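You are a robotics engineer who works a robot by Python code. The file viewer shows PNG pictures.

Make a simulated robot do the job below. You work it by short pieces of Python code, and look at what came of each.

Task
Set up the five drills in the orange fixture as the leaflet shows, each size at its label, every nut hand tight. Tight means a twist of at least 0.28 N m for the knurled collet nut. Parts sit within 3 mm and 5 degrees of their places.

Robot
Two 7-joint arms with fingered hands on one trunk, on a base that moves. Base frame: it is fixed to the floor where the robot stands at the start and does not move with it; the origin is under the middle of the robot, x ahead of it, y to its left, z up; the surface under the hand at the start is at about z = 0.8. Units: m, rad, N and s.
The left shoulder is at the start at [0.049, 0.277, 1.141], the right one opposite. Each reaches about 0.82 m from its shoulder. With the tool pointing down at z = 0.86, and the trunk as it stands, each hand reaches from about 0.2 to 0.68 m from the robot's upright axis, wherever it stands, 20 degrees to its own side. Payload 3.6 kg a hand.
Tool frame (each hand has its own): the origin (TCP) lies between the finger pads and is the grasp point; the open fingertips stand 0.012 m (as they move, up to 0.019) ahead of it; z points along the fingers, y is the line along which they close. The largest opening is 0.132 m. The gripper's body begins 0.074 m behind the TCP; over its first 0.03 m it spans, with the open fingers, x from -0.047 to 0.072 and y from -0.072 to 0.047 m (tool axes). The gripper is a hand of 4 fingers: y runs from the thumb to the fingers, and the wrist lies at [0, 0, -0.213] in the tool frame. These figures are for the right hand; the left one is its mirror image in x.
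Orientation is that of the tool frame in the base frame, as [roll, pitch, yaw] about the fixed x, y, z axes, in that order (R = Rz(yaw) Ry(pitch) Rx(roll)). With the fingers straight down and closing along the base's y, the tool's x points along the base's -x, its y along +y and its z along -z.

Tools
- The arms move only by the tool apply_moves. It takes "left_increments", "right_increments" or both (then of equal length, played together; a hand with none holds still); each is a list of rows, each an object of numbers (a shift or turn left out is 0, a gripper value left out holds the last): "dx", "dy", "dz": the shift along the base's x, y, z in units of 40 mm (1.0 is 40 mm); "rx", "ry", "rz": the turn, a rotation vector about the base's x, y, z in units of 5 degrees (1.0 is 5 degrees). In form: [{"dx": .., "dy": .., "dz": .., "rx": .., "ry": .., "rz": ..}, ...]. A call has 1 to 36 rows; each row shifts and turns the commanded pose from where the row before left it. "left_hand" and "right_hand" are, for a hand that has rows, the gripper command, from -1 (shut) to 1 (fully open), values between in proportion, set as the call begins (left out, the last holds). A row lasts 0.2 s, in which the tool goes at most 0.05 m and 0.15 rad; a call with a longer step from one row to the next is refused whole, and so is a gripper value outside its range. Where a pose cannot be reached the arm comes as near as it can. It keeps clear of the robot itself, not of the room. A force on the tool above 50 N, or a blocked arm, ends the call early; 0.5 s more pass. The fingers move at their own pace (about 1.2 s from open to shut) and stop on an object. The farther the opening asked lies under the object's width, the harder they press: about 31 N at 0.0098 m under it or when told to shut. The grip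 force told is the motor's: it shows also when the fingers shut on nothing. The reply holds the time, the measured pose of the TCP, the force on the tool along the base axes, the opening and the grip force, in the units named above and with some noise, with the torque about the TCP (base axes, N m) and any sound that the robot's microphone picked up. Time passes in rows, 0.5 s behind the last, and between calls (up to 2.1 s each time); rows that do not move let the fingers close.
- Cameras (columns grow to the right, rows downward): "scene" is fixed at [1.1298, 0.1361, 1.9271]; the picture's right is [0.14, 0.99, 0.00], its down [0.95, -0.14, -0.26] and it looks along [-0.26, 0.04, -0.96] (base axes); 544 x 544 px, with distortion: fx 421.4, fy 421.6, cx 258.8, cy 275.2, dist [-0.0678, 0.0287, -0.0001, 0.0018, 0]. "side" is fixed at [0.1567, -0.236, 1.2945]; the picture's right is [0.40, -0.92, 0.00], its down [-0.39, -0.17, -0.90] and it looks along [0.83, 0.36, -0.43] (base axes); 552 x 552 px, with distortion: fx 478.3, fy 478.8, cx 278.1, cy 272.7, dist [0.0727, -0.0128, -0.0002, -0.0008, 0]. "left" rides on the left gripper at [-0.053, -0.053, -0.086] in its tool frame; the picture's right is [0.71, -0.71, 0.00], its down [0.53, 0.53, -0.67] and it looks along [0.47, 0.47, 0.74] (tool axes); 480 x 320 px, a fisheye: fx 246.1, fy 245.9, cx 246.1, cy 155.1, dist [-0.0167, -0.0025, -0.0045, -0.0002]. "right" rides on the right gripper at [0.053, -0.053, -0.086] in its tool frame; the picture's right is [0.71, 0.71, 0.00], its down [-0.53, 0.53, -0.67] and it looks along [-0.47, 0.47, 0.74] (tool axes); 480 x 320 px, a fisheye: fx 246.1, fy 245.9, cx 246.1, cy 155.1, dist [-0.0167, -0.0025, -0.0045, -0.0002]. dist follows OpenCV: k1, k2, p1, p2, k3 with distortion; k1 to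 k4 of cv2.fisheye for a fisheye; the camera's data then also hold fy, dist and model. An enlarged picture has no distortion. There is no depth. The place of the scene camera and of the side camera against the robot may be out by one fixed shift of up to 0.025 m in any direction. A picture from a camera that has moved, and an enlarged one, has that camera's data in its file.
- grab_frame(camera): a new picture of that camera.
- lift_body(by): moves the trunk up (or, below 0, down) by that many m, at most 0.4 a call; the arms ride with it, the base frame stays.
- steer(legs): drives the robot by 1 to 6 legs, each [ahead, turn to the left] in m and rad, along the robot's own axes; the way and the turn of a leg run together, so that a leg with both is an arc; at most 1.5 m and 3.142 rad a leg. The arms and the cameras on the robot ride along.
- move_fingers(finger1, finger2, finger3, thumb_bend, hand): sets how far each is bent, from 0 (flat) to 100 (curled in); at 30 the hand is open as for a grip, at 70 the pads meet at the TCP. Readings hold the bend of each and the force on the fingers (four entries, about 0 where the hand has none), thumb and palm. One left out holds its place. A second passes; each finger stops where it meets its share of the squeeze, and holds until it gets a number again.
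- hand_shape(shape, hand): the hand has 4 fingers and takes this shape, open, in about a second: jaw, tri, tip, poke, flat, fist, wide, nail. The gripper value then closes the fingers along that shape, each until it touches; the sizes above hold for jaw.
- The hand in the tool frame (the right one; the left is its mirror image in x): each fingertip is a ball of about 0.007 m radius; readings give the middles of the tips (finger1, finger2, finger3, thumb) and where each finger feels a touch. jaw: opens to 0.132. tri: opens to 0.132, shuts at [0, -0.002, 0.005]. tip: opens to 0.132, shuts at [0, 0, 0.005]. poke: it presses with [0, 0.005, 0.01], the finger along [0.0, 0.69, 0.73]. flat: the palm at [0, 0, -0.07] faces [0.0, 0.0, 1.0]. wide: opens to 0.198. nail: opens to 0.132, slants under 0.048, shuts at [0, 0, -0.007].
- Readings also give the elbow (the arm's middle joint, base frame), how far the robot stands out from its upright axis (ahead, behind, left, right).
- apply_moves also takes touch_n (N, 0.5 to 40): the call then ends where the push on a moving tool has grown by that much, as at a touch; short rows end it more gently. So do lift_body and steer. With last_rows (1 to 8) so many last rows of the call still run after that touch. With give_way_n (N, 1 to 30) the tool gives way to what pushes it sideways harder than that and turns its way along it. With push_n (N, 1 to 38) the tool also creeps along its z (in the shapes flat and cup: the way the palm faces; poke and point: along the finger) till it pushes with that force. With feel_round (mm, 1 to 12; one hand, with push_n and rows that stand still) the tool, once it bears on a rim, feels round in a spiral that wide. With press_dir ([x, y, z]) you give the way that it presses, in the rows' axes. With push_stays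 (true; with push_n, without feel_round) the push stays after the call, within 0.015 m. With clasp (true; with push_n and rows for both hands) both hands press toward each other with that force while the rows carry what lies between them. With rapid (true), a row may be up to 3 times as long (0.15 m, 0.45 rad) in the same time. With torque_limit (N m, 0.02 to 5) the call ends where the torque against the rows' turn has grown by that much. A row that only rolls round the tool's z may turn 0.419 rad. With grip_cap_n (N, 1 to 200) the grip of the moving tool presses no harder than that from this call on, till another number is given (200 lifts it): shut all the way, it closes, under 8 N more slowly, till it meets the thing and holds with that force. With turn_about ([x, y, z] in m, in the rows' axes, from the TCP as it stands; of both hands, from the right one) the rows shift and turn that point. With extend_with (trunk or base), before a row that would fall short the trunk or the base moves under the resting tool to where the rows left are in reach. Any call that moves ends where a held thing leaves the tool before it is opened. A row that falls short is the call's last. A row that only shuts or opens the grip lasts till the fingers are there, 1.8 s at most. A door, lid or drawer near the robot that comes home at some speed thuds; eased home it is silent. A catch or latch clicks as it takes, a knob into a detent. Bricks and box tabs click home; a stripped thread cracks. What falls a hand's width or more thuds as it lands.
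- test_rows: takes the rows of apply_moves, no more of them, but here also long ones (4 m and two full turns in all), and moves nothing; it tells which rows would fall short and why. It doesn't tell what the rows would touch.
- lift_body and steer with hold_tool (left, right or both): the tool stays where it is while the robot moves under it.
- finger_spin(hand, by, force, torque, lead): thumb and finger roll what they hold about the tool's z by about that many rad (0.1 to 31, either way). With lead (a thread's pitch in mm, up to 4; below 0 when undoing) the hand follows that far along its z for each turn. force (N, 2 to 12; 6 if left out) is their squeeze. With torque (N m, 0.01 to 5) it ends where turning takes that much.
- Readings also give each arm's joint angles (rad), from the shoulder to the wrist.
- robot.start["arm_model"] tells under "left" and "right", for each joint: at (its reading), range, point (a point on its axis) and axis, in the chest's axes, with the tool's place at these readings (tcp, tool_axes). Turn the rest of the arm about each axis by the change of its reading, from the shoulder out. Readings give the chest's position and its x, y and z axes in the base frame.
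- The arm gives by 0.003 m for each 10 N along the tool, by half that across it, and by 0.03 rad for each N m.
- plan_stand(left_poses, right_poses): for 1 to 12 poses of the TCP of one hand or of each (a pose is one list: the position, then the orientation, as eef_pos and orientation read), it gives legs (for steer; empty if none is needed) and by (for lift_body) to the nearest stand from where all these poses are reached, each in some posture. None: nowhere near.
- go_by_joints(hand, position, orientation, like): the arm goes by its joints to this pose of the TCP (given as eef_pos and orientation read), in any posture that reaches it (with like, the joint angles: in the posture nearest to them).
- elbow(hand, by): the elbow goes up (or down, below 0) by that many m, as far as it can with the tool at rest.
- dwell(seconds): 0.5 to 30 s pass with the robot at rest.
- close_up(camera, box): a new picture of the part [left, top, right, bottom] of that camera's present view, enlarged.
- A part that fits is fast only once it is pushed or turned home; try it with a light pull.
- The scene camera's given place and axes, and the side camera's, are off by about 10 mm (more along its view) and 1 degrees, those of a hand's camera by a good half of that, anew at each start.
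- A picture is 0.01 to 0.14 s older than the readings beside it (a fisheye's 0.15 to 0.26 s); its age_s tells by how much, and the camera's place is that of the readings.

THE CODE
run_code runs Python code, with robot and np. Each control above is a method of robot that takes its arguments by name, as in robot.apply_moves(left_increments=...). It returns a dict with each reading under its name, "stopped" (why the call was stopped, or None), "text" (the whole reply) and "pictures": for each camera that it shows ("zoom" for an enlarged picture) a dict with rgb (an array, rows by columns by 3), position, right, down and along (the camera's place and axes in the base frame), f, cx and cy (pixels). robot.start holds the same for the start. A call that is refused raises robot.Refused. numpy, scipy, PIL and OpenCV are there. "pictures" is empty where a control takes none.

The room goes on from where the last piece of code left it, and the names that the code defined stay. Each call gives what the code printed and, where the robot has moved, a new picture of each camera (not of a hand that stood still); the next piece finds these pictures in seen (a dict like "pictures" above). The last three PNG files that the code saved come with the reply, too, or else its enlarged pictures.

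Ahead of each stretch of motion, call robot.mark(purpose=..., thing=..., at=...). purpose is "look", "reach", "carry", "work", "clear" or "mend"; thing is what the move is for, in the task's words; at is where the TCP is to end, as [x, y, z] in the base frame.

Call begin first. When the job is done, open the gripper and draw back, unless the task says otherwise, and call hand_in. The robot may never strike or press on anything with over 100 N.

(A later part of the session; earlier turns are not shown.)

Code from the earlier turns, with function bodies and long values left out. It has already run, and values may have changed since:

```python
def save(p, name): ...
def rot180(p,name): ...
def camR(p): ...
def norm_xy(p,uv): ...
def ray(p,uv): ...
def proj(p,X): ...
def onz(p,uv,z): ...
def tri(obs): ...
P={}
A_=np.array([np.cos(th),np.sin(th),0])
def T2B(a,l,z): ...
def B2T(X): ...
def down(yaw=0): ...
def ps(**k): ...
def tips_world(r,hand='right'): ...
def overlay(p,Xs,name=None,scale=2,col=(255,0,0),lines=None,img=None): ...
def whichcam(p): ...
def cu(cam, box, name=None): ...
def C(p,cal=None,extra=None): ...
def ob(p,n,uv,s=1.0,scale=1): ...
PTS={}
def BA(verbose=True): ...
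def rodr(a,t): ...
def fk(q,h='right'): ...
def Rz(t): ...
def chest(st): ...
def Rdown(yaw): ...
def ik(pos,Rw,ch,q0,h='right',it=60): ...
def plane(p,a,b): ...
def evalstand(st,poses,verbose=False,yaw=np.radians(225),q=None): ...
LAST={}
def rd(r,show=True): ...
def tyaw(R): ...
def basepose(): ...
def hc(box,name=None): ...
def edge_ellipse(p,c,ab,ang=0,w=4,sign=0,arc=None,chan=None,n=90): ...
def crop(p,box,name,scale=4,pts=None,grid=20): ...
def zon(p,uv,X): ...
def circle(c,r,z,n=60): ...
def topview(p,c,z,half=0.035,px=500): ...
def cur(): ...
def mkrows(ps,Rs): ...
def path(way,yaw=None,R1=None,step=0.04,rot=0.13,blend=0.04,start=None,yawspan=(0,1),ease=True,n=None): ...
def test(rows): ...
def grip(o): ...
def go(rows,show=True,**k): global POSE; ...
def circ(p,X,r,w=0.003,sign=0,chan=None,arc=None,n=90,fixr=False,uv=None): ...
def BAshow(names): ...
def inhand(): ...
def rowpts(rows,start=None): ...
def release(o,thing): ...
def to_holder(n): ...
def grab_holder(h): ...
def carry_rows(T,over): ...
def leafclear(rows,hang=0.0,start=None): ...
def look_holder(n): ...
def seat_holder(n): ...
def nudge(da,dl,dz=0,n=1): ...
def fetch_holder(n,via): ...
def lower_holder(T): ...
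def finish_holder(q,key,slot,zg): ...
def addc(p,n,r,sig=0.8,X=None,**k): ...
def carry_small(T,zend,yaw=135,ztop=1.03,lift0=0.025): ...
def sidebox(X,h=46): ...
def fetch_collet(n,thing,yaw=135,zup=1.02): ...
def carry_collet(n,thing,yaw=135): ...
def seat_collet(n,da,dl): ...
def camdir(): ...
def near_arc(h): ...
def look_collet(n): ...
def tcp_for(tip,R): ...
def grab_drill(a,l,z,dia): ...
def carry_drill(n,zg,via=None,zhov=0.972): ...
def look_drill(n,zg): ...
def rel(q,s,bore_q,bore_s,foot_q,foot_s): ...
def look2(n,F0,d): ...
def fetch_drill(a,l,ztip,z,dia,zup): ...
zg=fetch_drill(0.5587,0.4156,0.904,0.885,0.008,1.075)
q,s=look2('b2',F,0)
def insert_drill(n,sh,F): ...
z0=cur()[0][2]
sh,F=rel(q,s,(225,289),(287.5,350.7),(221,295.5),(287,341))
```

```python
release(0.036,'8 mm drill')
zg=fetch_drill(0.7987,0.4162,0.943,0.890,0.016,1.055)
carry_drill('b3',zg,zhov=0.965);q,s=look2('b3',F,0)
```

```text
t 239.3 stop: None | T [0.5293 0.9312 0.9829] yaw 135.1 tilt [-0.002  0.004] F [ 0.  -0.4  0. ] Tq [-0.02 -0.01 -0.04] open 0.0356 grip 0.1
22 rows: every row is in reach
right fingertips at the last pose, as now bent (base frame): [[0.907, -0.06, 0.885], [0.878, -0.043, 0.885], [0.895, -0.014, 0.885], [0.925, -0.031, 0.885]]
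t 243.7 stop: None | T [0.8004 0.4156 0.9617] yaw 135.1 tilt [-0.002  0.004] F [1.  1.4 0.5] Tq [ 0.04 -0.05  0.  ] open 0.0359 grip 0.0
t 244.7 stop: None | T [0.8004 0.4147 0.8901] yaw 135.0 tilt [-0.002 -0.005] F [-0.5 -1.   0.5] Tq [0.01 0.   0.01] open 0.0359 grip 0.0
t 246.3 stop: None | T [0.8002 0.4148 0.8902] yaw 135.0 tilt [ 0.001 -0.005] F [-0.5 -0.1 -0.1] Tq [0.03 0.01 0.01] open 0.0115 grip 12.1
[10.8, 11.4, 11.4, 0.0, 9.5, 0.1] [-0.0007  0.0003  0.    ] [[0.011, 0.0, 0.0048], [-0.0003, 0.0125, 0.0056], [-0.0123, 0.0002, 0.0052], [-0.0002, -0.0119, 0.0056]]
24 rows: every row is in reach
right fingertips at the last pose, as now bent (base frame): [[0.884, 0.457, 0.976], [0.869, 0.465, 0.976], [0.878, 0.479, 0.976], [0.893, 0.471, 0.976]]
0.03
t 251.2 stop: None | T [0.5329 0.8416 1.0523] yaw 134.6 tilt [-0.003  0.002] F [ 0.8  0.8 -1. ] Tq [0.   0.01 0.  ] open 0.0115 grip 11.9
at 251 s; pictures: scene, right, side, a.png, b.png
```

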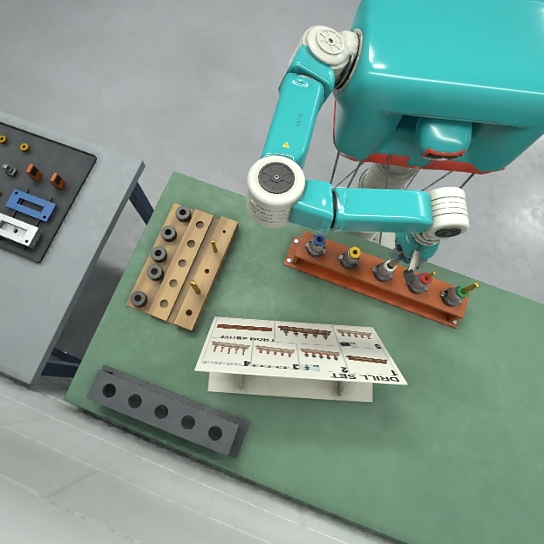

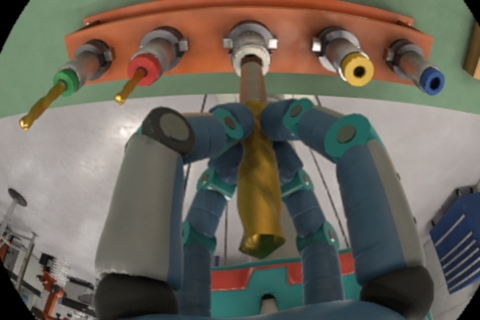

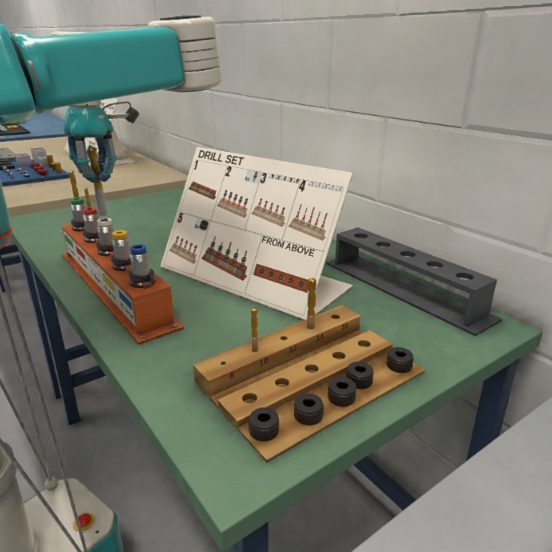

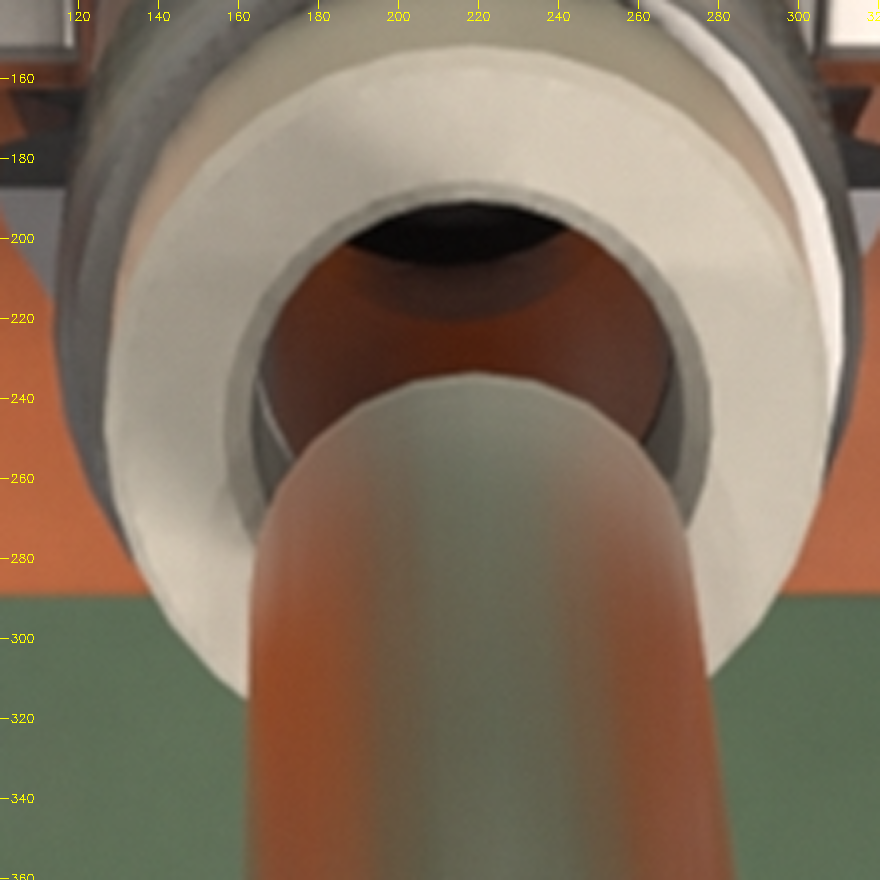

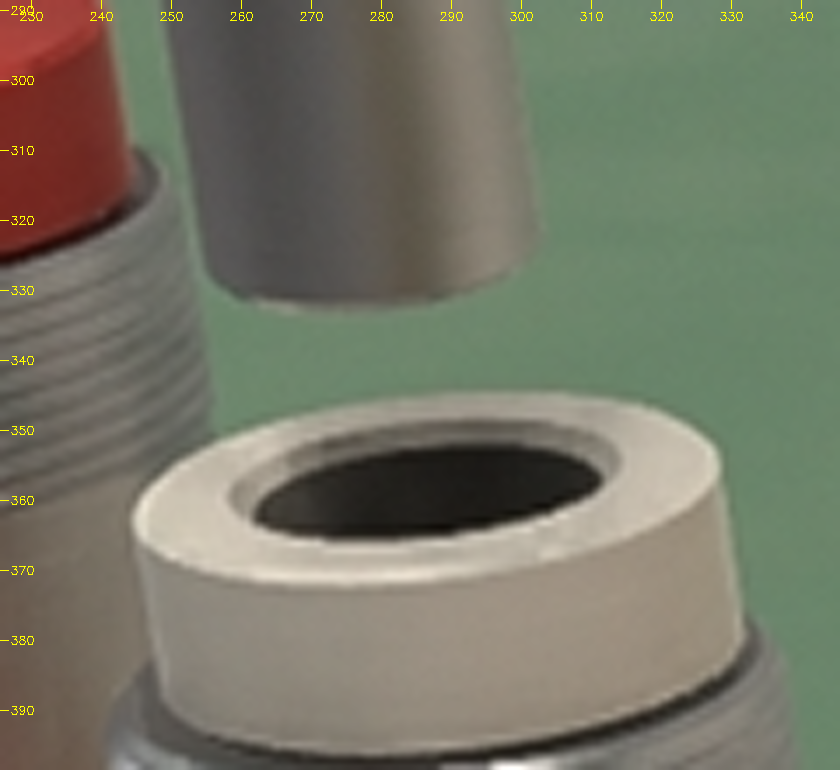

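```python
sh,F=rel(q,s,(217.5,244.5),(286.5,357),(218.5,286.5),(279,324))
go(nudge(sh[0],sh[1],-0.002)+nudge(0,0,sh[2]+0.005,2));q,s=look2('b3',F,0)
cu('side',sidebox(cur()[0]+[0,0,0.04],46),'c.png');
```

```text
bore [0.5332 0.8415 0.959 ] [0.0008, 0.0008] foot [0.5322 0.8414 0.9712] [0.0005, 0.0005] shift [ 0.001   0.0001 -0.0122] lean deg [-0.  -0.4] hang 0.08105956875618503
t 252.3 stop: None | T [0.5337 0.8428 1.042 ] yaw 134.7 tilt [-0.001  0.   ] F [-0.4  0.  -1.3] Tq [ 0.02  0.01 -0.03] open 0.0115 grip 12.5
at 252 s; pictures: scene, right, side, a.png, b.png, c.png
```

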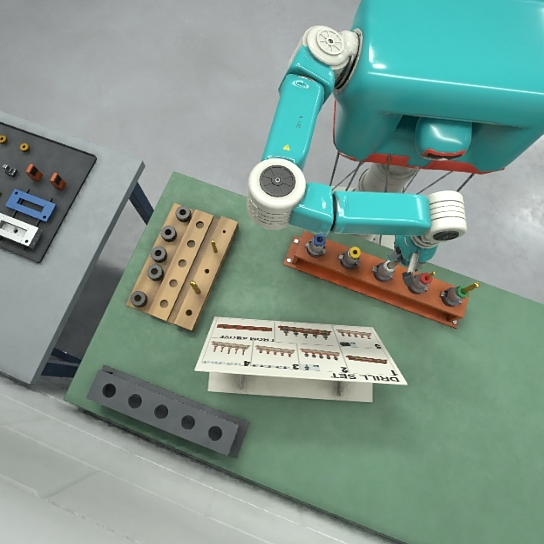

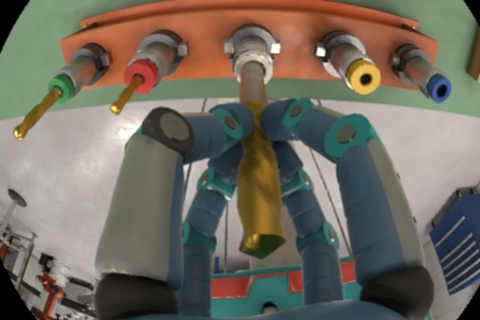

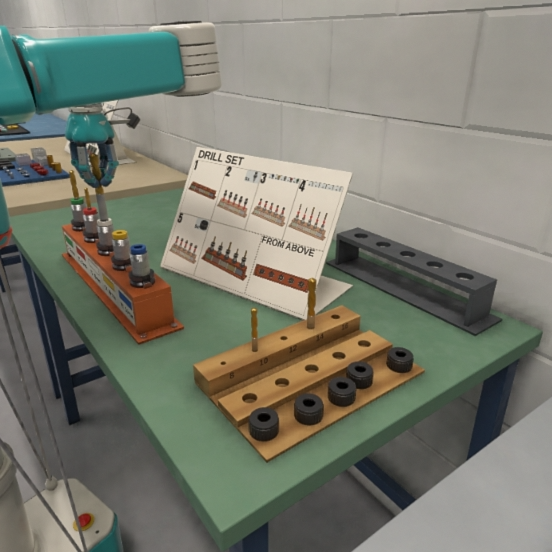

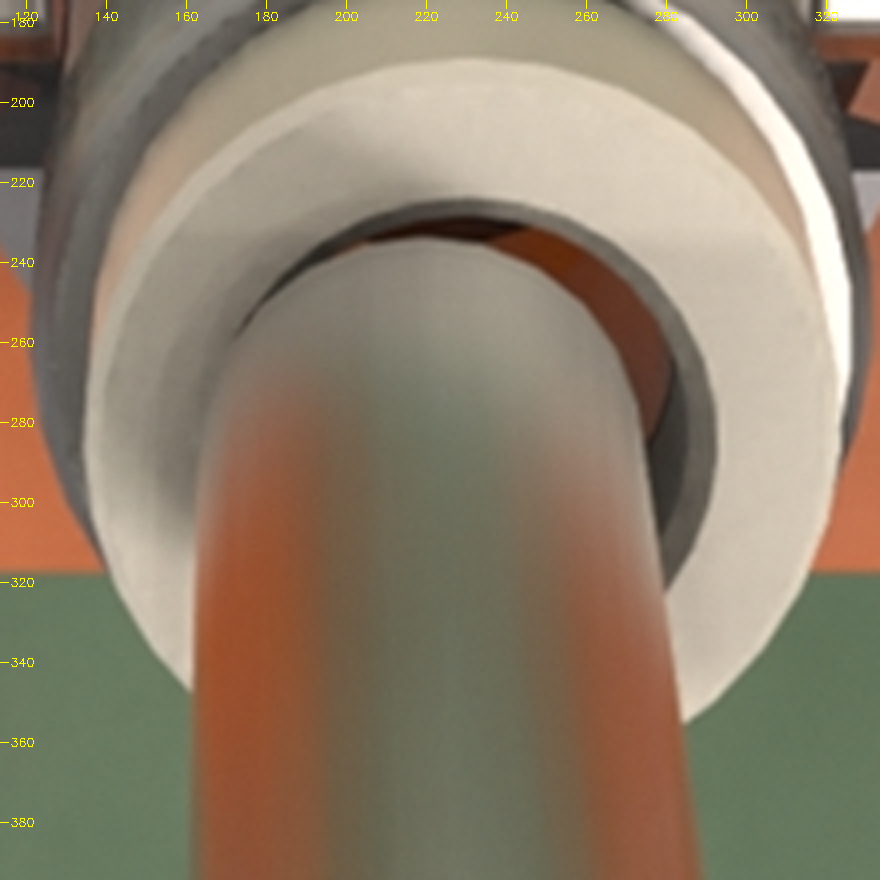

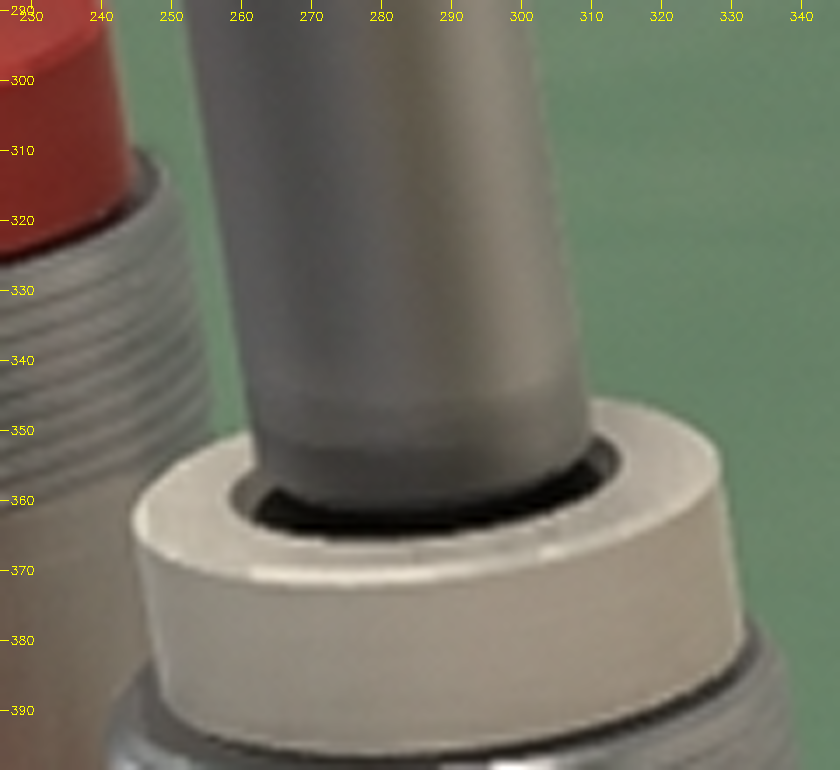

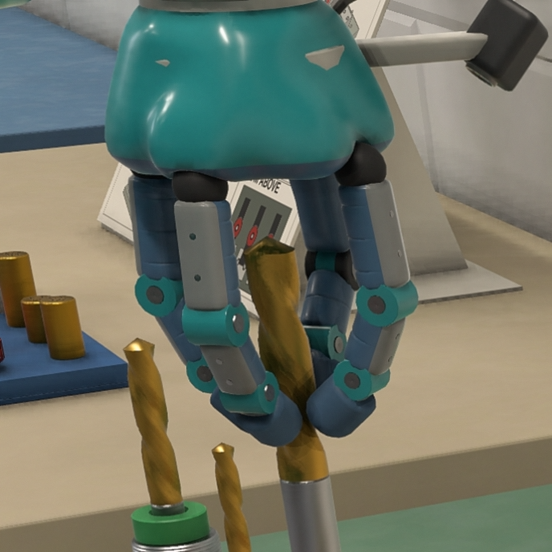

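```python
z0=cur()[0][2]
sh,F=rel(q,s,(229,285.5),(286.5,357),(218.5,286.5),(286,353))
def insert_drill(n,sh,F):
    depth=F[2]-0.9045
    go(nudge(sh[0]*0.9,sh[1]*0.9,-0.0002)+nudge(0,0,-0.007,3)+nudge(0,0,-(depth-0.0072),10),touch_n=3.5)
    q=hc([205,50,305,150],'a.png');s=cu('side',sidebox(PTS[n]+[0,0,0.04],46),'b.png');print(LAST['right_finger forces'])
insert_drill('b3',sh,F);print('foot z',F[2]-(z0-cur()[0][2]))
```

```text
bore [0.5327 0.8416 0.9592] [0.0003, 0.0003] foot [0.5331 0.8431 0.9602] [0.0002, 0.0002] shift [-0.0004 -0.0015 -0.001 ] lean deg [-0.2  0.3] hang 0.08180792006832971
t 255.9 stop: stopped in row 14 (right hand): the force on the tool changed by as much as was asked; the commanded pose now lies on the row's line, as far along as the tool got | T [0.5326 0.8425 0.9895] yaw 134.7 tilt [-0.001  0.   ] F [-0.4 -0.3 -0.4] Tq [-0.01  0.03  0.  ] open 0.0119 grip 12.0
[10.9, 10.4, 11.7, 0.1, 9.9, 0.1]
foot z 0.9076920799316703
at 256 s; pictures: scene, right, side, a.png, b.png
```

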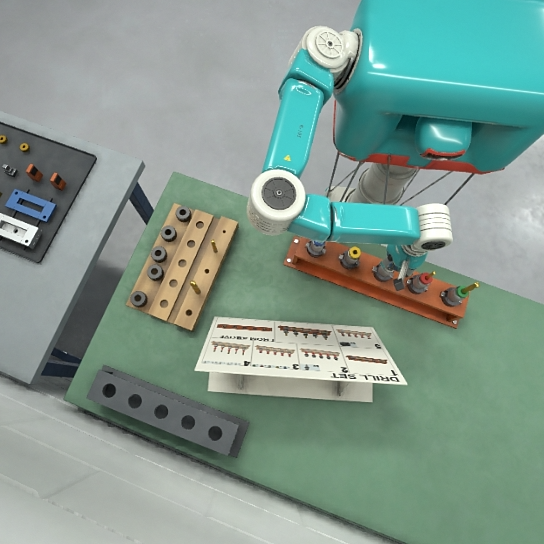

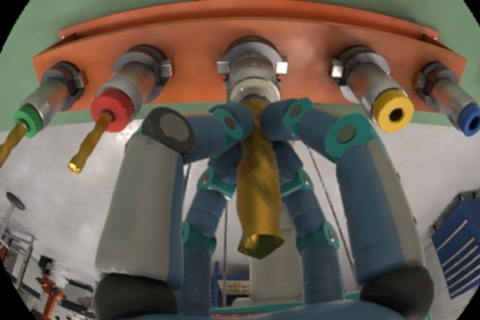

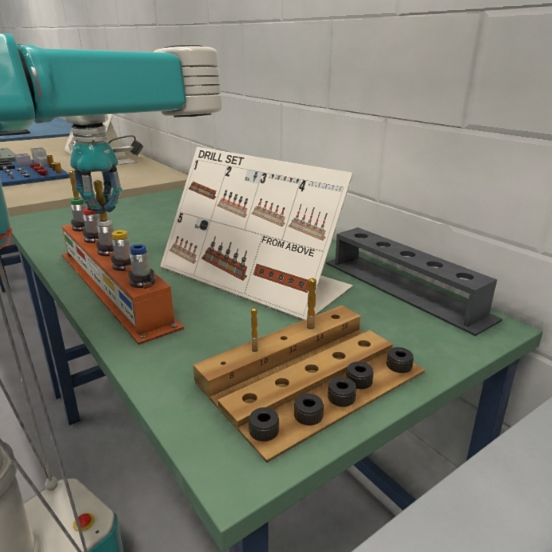

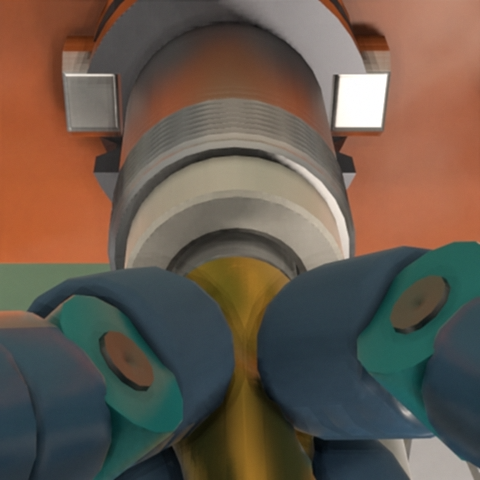

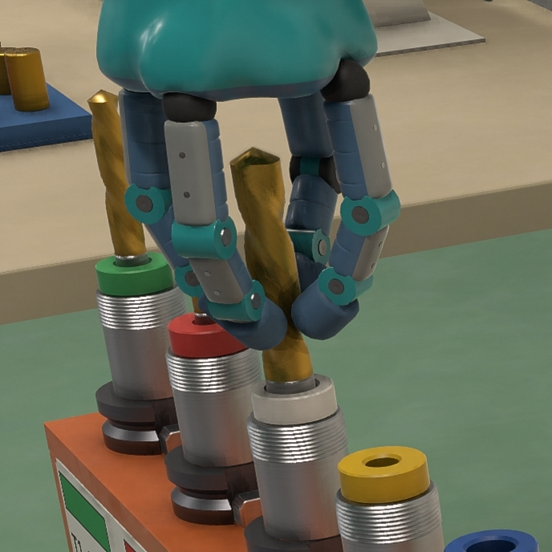

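```python
release(0.036,'16 mm drill')
zg=fetch_drill(0.6182,0.415,0.914,0.887,0.010,1.095)
carry_drill('b4',zg,zhov=0.963);q,s=look2('b4',F,0)
```

```text
t 257.3 stop: None | T [0.5328 0.8422 0.9884] yaw 134.7 tilt [-0.001  0.   ] F [-0.3 -0.6 -0.6] Tq [-0.03 -0.01  0.  ] open 0.0359 grip 0.1
20 rows: every row is in reach
right fingertips at the last pose, as now bent (base frame): [[0.749, 0.029, 0.88], [0.718, 0.046, 0.881], [0.736, 0.076, 0.881], [0.767, 0.06, 0.881]]
t 261.3 stop: None | T [0.6199 0.4134 0.9325] yaw 135.1 tilt [-0.001 -0.004] F [-0.4 -0.  -0.8] Tq [0.02 0.01 0.  ] open 0.0362 grip 0.0
t 262.4 stop: None | T [0.6183 0.4152 0.889 ] yaw 135.2 tilt [0.003 0.008] F [ 0.7  0.5 -0.1] Tq [0.03 0.04 0.01] open 0.0362 grip 0.1
t 264.2 stop: None | T [0.6186 0.415  0.8892] yaw 135.2 tilt [0.004 0.007] F [ 0.3 -1.1  1.6] Tq [-0.01  0.    0.04] open 0.0068 grip 12.4
[10.0, 9.0, 10.8, 0.1, 10.3, 0.0] [-0.0019 -0.0009  0.    ] [[0.0072, -0.0003, 0.005], [-0.0002, 0.0084, 0.0047], [-0.011, -0.0003, 0.004], [-0.0001, -0.0102, 0.0049]]
20 rows: every row is in reach
right fingertips at the last pose, as now bent (base frame): [[0.836, 0.382, 0.97], [0.826, 0.387, 0.971], [0.831, 0.4, 0.97], [0.844, 0.392, 0.97]]
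0.147
t 268.3 stop: None | T [0.5286 0.753  1.0453] yaw 134.8 tilt [-0.002 -0.003] F [-0.8 -0.2  0.6] Tq [ 0.01 -0.02 -0.03] open 0.0069 grip 11.8
at 268 s; pictures: scene, right, side, a.png, b.png
```

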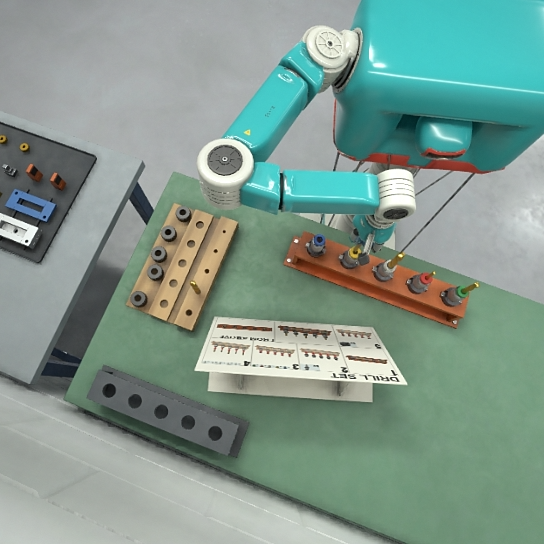

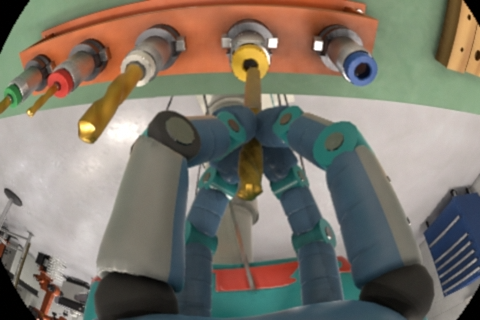

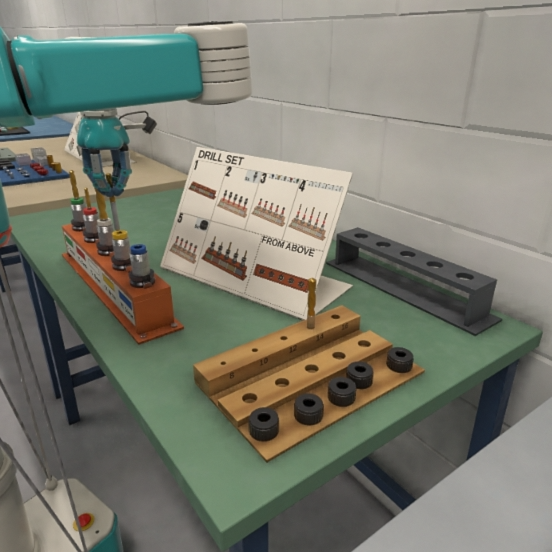

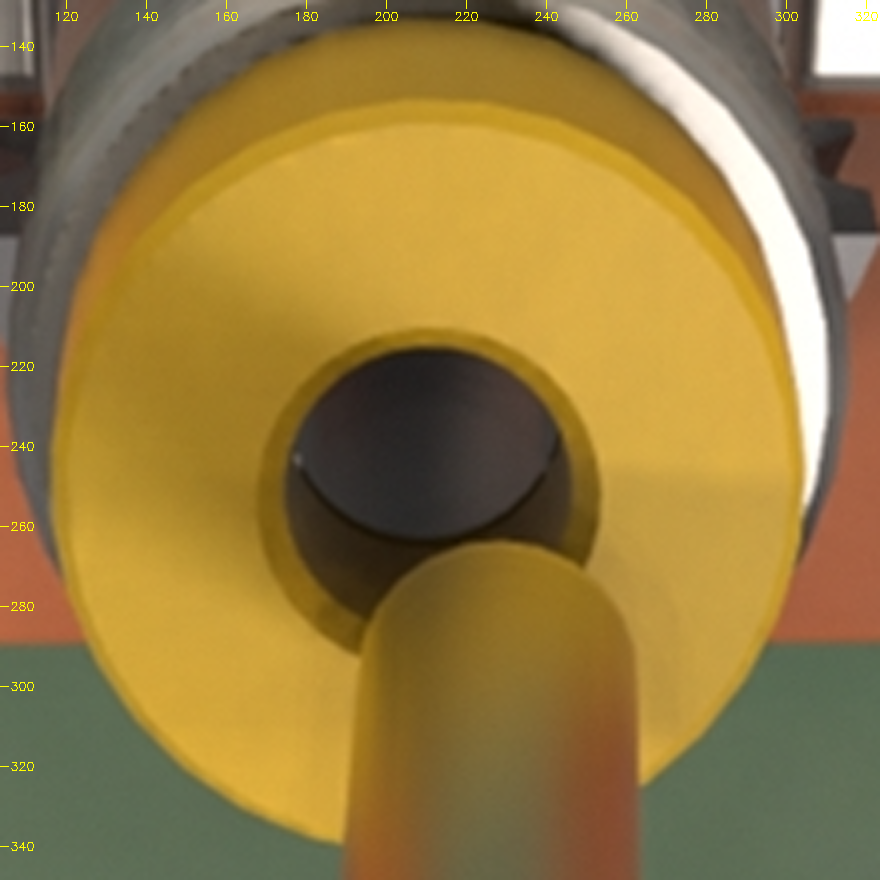

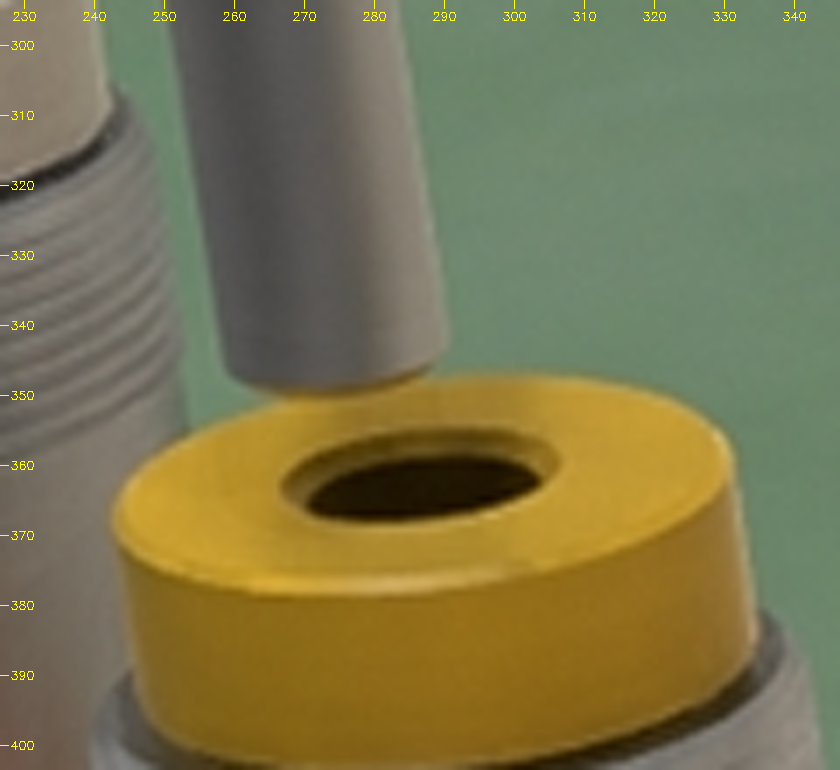

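```python
sh,F=rel(q,s,(210.7,252),(286.7,361.5),(228,296),(274.5,343.5))
qt=hc([210,140,300,230]);p,R=cur();zt=F[2]+0.101
crop(qt,(80,130,380,420),'a.png',3,proj(C(qt),[F+[0,0,0.101]]))
st_=cu('side',sidebox(F+[0,0,0.05],46));overlay(C(st_),[F+[0,0,z] for z in np.arange(0,0.11,0.01)],'b.png');
```

```text
bore [0.5314 0.7531 0.9591] [0.0007, 0.0007] foot [0.528  0.7508 0.9667] [0.0005, 0.0005] shift [ 0.0035  0.0023 -0.0076] lean deg [ 0.4 -2.8] hang 0.07859278666087788
at 268 s; pictures: a.png, b.png
```

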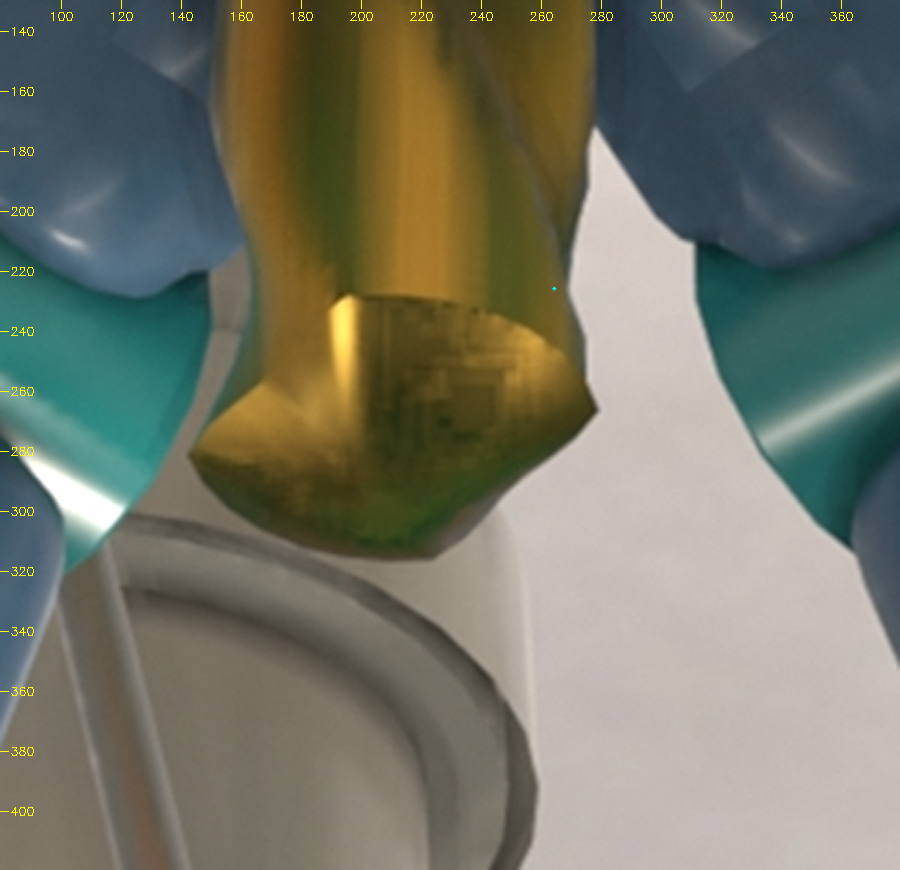

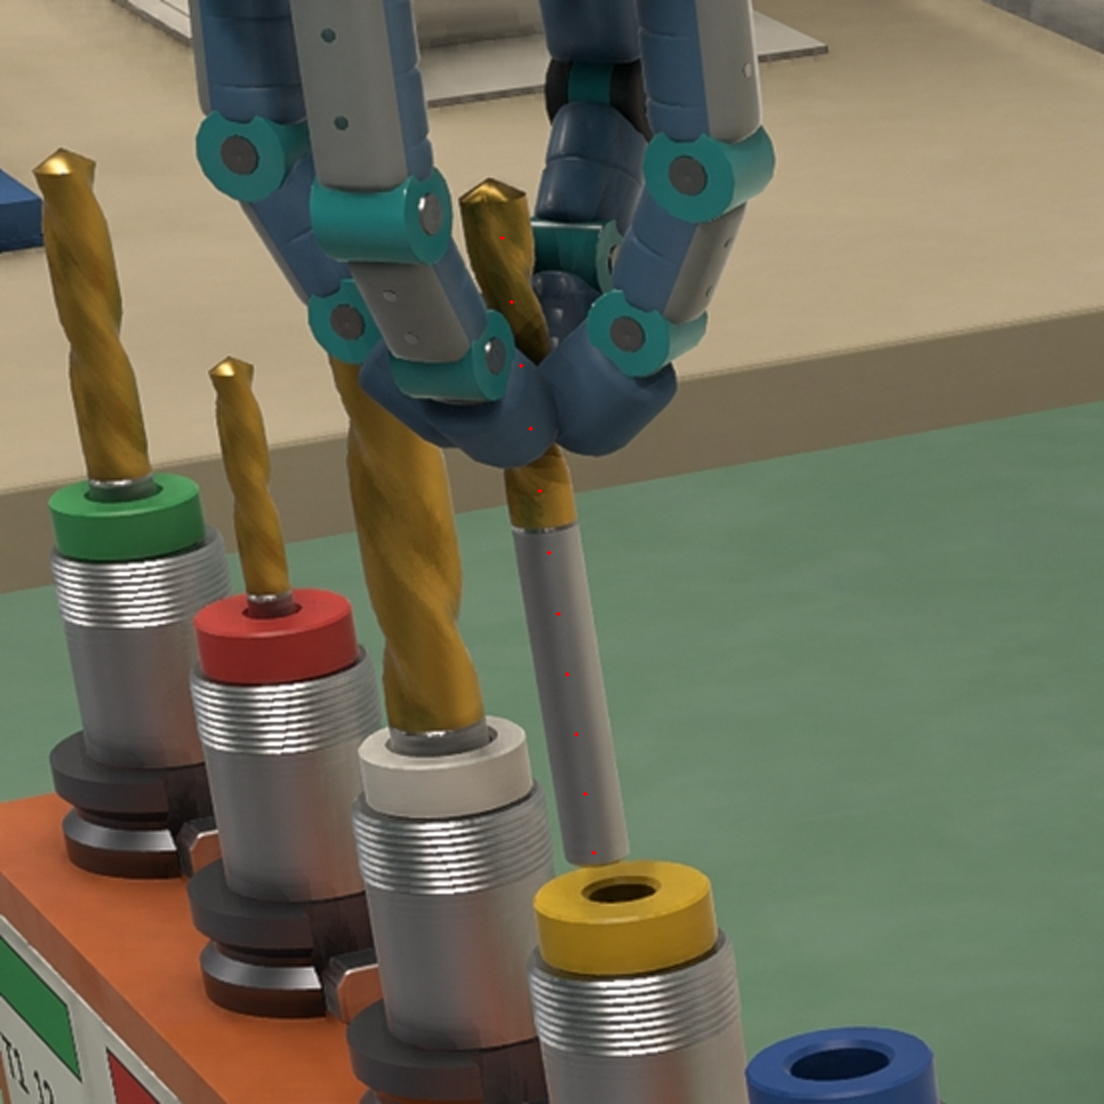

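```python
def tiltrows(rows,w):
    for r in rows:
        k=np.degrees(w)/5/len(rows);r.update(rx=float(k[0]),ry=float(k[1]),rz=float(k[2]))
    return rows
go(tiltrows(nudge(sh[0],sh[1]-0.0029,-0.001,2),A_*np.radians(2.1))+nudge(0,0,-0.003,1));q,s=look2('b4',F,0)
```

```text
t 269.4 stop: None | T [0.5329 0.7522 1.0427] yaw 134.6 tilt [-0.004  0.03 ] F [ 0.4  0.1 -0.8] Tq [-0.    0.02  0.02] open 0.0068 grip 11.9
at 269 s; pictures: scene, right, side, a.png, b.png
```

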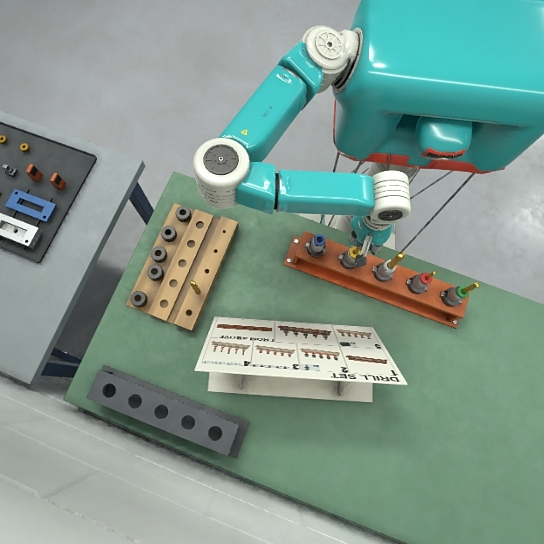

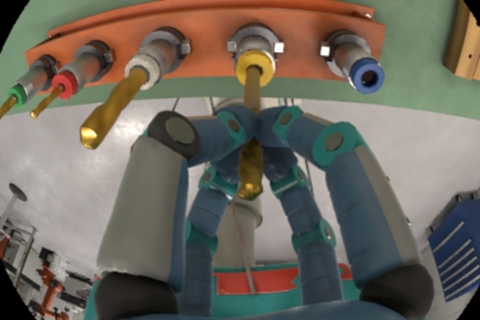

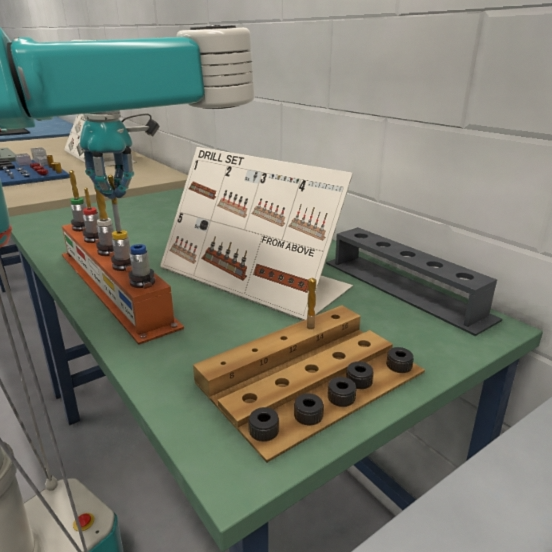

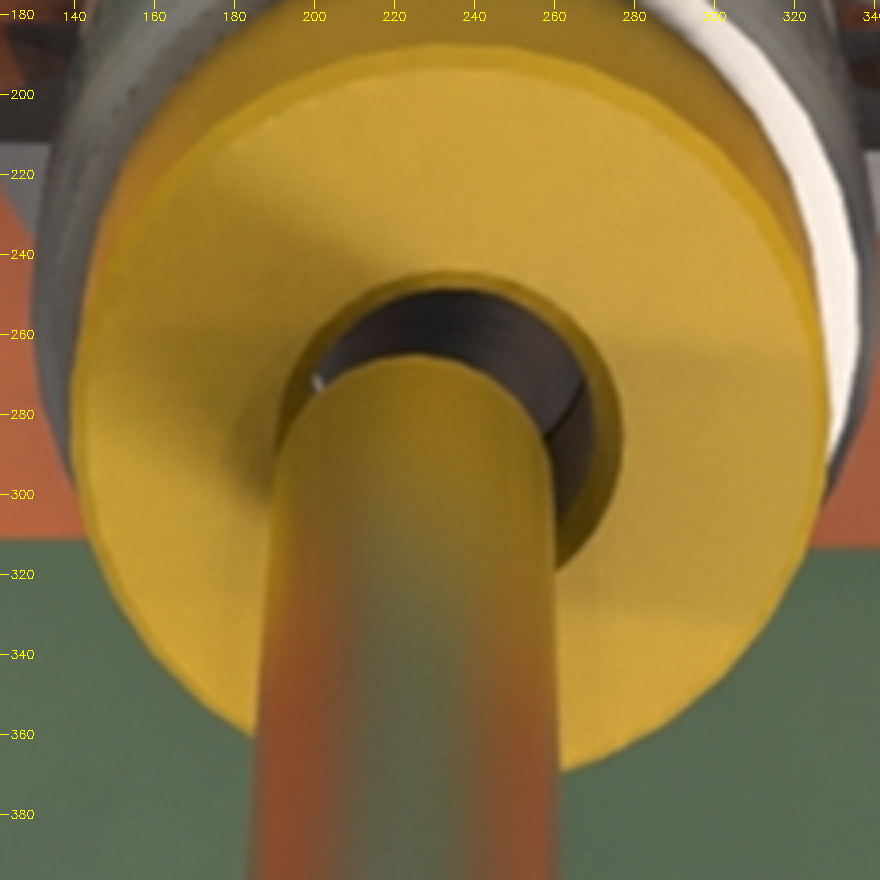

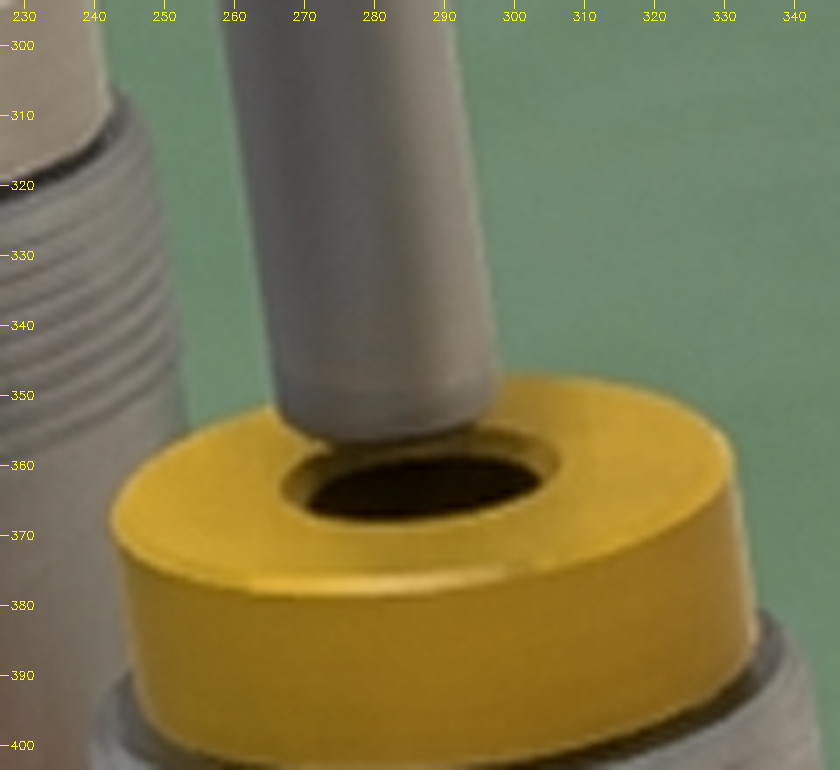

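```python
z0=cur()[0][2]
sh,F=rel(q,s,(234,286),(286.7,361.5),(224.5,297.5),(282,351))
insert_drill('b4',sh,F);print('foot z',F[2]-(z0-cur()[0][2]))
```

```text
bore [0.5323 0.7527 0.9588] [0.0003, 0.0003] foot [0.5319 0.754  0.962 ] [0.0005, 0.0005] shift [ 0.0004 -0.0014 -0.0032] lean deg [0.1 0.1] hang 0.08066584411440803
t 272.9 stop: stopped in row 14 (right hand): the force on the tool changed by as much as was asked; the commanded pose now lies on the row's line, as far along as the tool got | T [0.5336 0.7507 0.9871] yaw 134.7 tilt [-0.005  0.032] F [-0.5 -0.9  1.3] Tq [-0.03  0.01  0.01] open 0.008 grip 9.8
[9.3, 6.5, 11.3, 0.0, 10.3, 0.0]
foot z 0.906434155885592
at 273 s; pictures: scene, right, side, a.png, b.png
```

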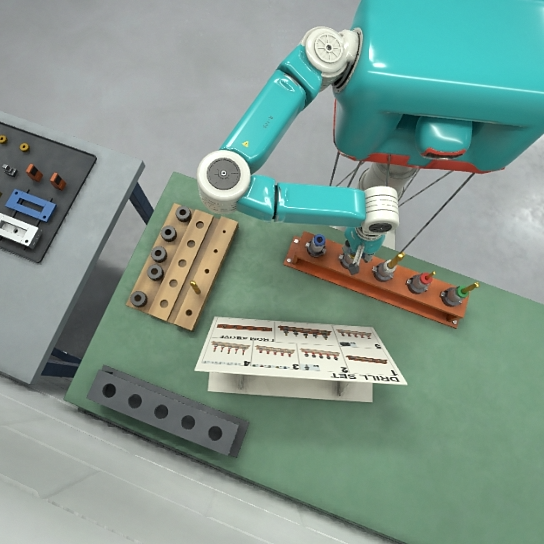

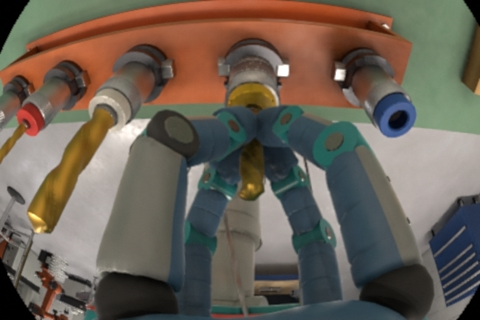

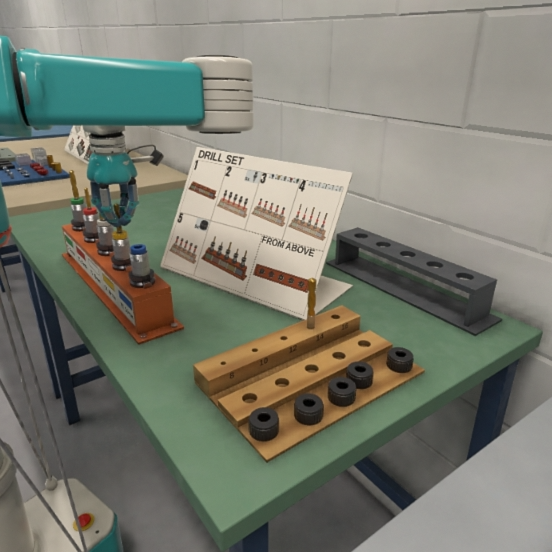

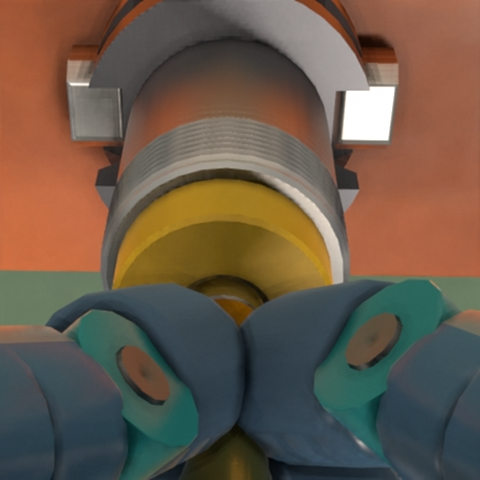

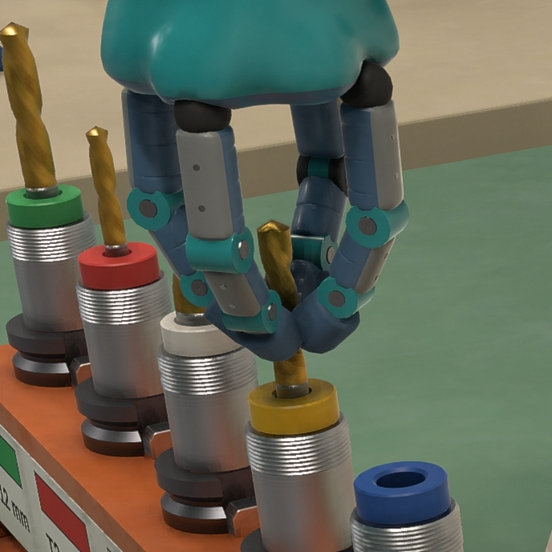

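```python
release(0.036,'10 mm drill')
zg=fetch_drill(0.7386,0.4158,0.934,0.889,0.014,1.065)
carry_drill('b5',zg,zhov=0.962);q,s=look2('b5',F,0)
```

```text
t 274.3 stop: None | T [0.5335 0.7505 0.9852] yaw 134.7 tilt [-0.005  0.032] F [0.3 0.1 0.7] Tq [-0.04  0.02 -0.01] open 0.036 grip 0.2
18 rows: every row is in reach
right fingertips at the last pose, as now bent (base frame): [[0.855, -0.03, 0.884], [0.824, -0.013, 0.884], [0.842, 0.018, 0.884], [0.872, 0.0, 0.884]]
t 277.9 stop: None | T [0.7411 0.4125 0.9541] yaw 135.2 tilt [0.003 0.007] F [-0.3  0.6  0.1] Tq [-0.03  0.01  0.  ] open 0.0362 grip 0.1
t 278.9 stop: None | T [0.7393 0.4169 0.8893] yaw 135.0 tilt [ 0.003 -0.002] F [-0.1 -0.2 -0.4] Tq [ 0.02  0.   -0.03] open 0.0362 grip 0.1
t 280.4 stop: None | T [0.739  0.4168 0.8897] yaw 135.0 tilt [ 0.006 -0.002] F [-0.6 -0.4  0.8] Tq [-0.02  0.03  0.01] open 0.0095 grip 8.6
t 281.0 stop: None | T [0.739  0.4167 0.8893] yaw 135.0 tilt [ 0.006 -0.002] F [ 0.8 -0.8  0.2] Tq [-0.03 -0.01  0.01] open 0.0079 grip 8.6
[9.2, 9.2, 6.4, 0.0, 9.0, 0.0] [0.0012 0.0022 0.    ] [[0.012, -0.0001, 0.0068], [-0.0004, 0.0132, 0.0057], [-0.0096, 0.0001, 0.0042], [0.0, -0.0089, 0.0052]]
19 rows: every row is in reach
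right fingertips at the last pose, as now bent (base frame): [[0.797, 0.304, 0.969], [0.781, 0.312, 0.969], [0.791, 0.325, 0.971], [0.802, 0.318, 0.97]]
0.057
t 284.9 stop: None | T [0.5306 0.6688 1.0438] yaw 134.7 tilt [-0.002 -0.006] F [-0.8  0.9 -0.7] Tq [-0.01  0.03  0.  ] open 0.0067 grip 11.8
at 285 s; pictures: scene, right, side, a.png, b.png
```

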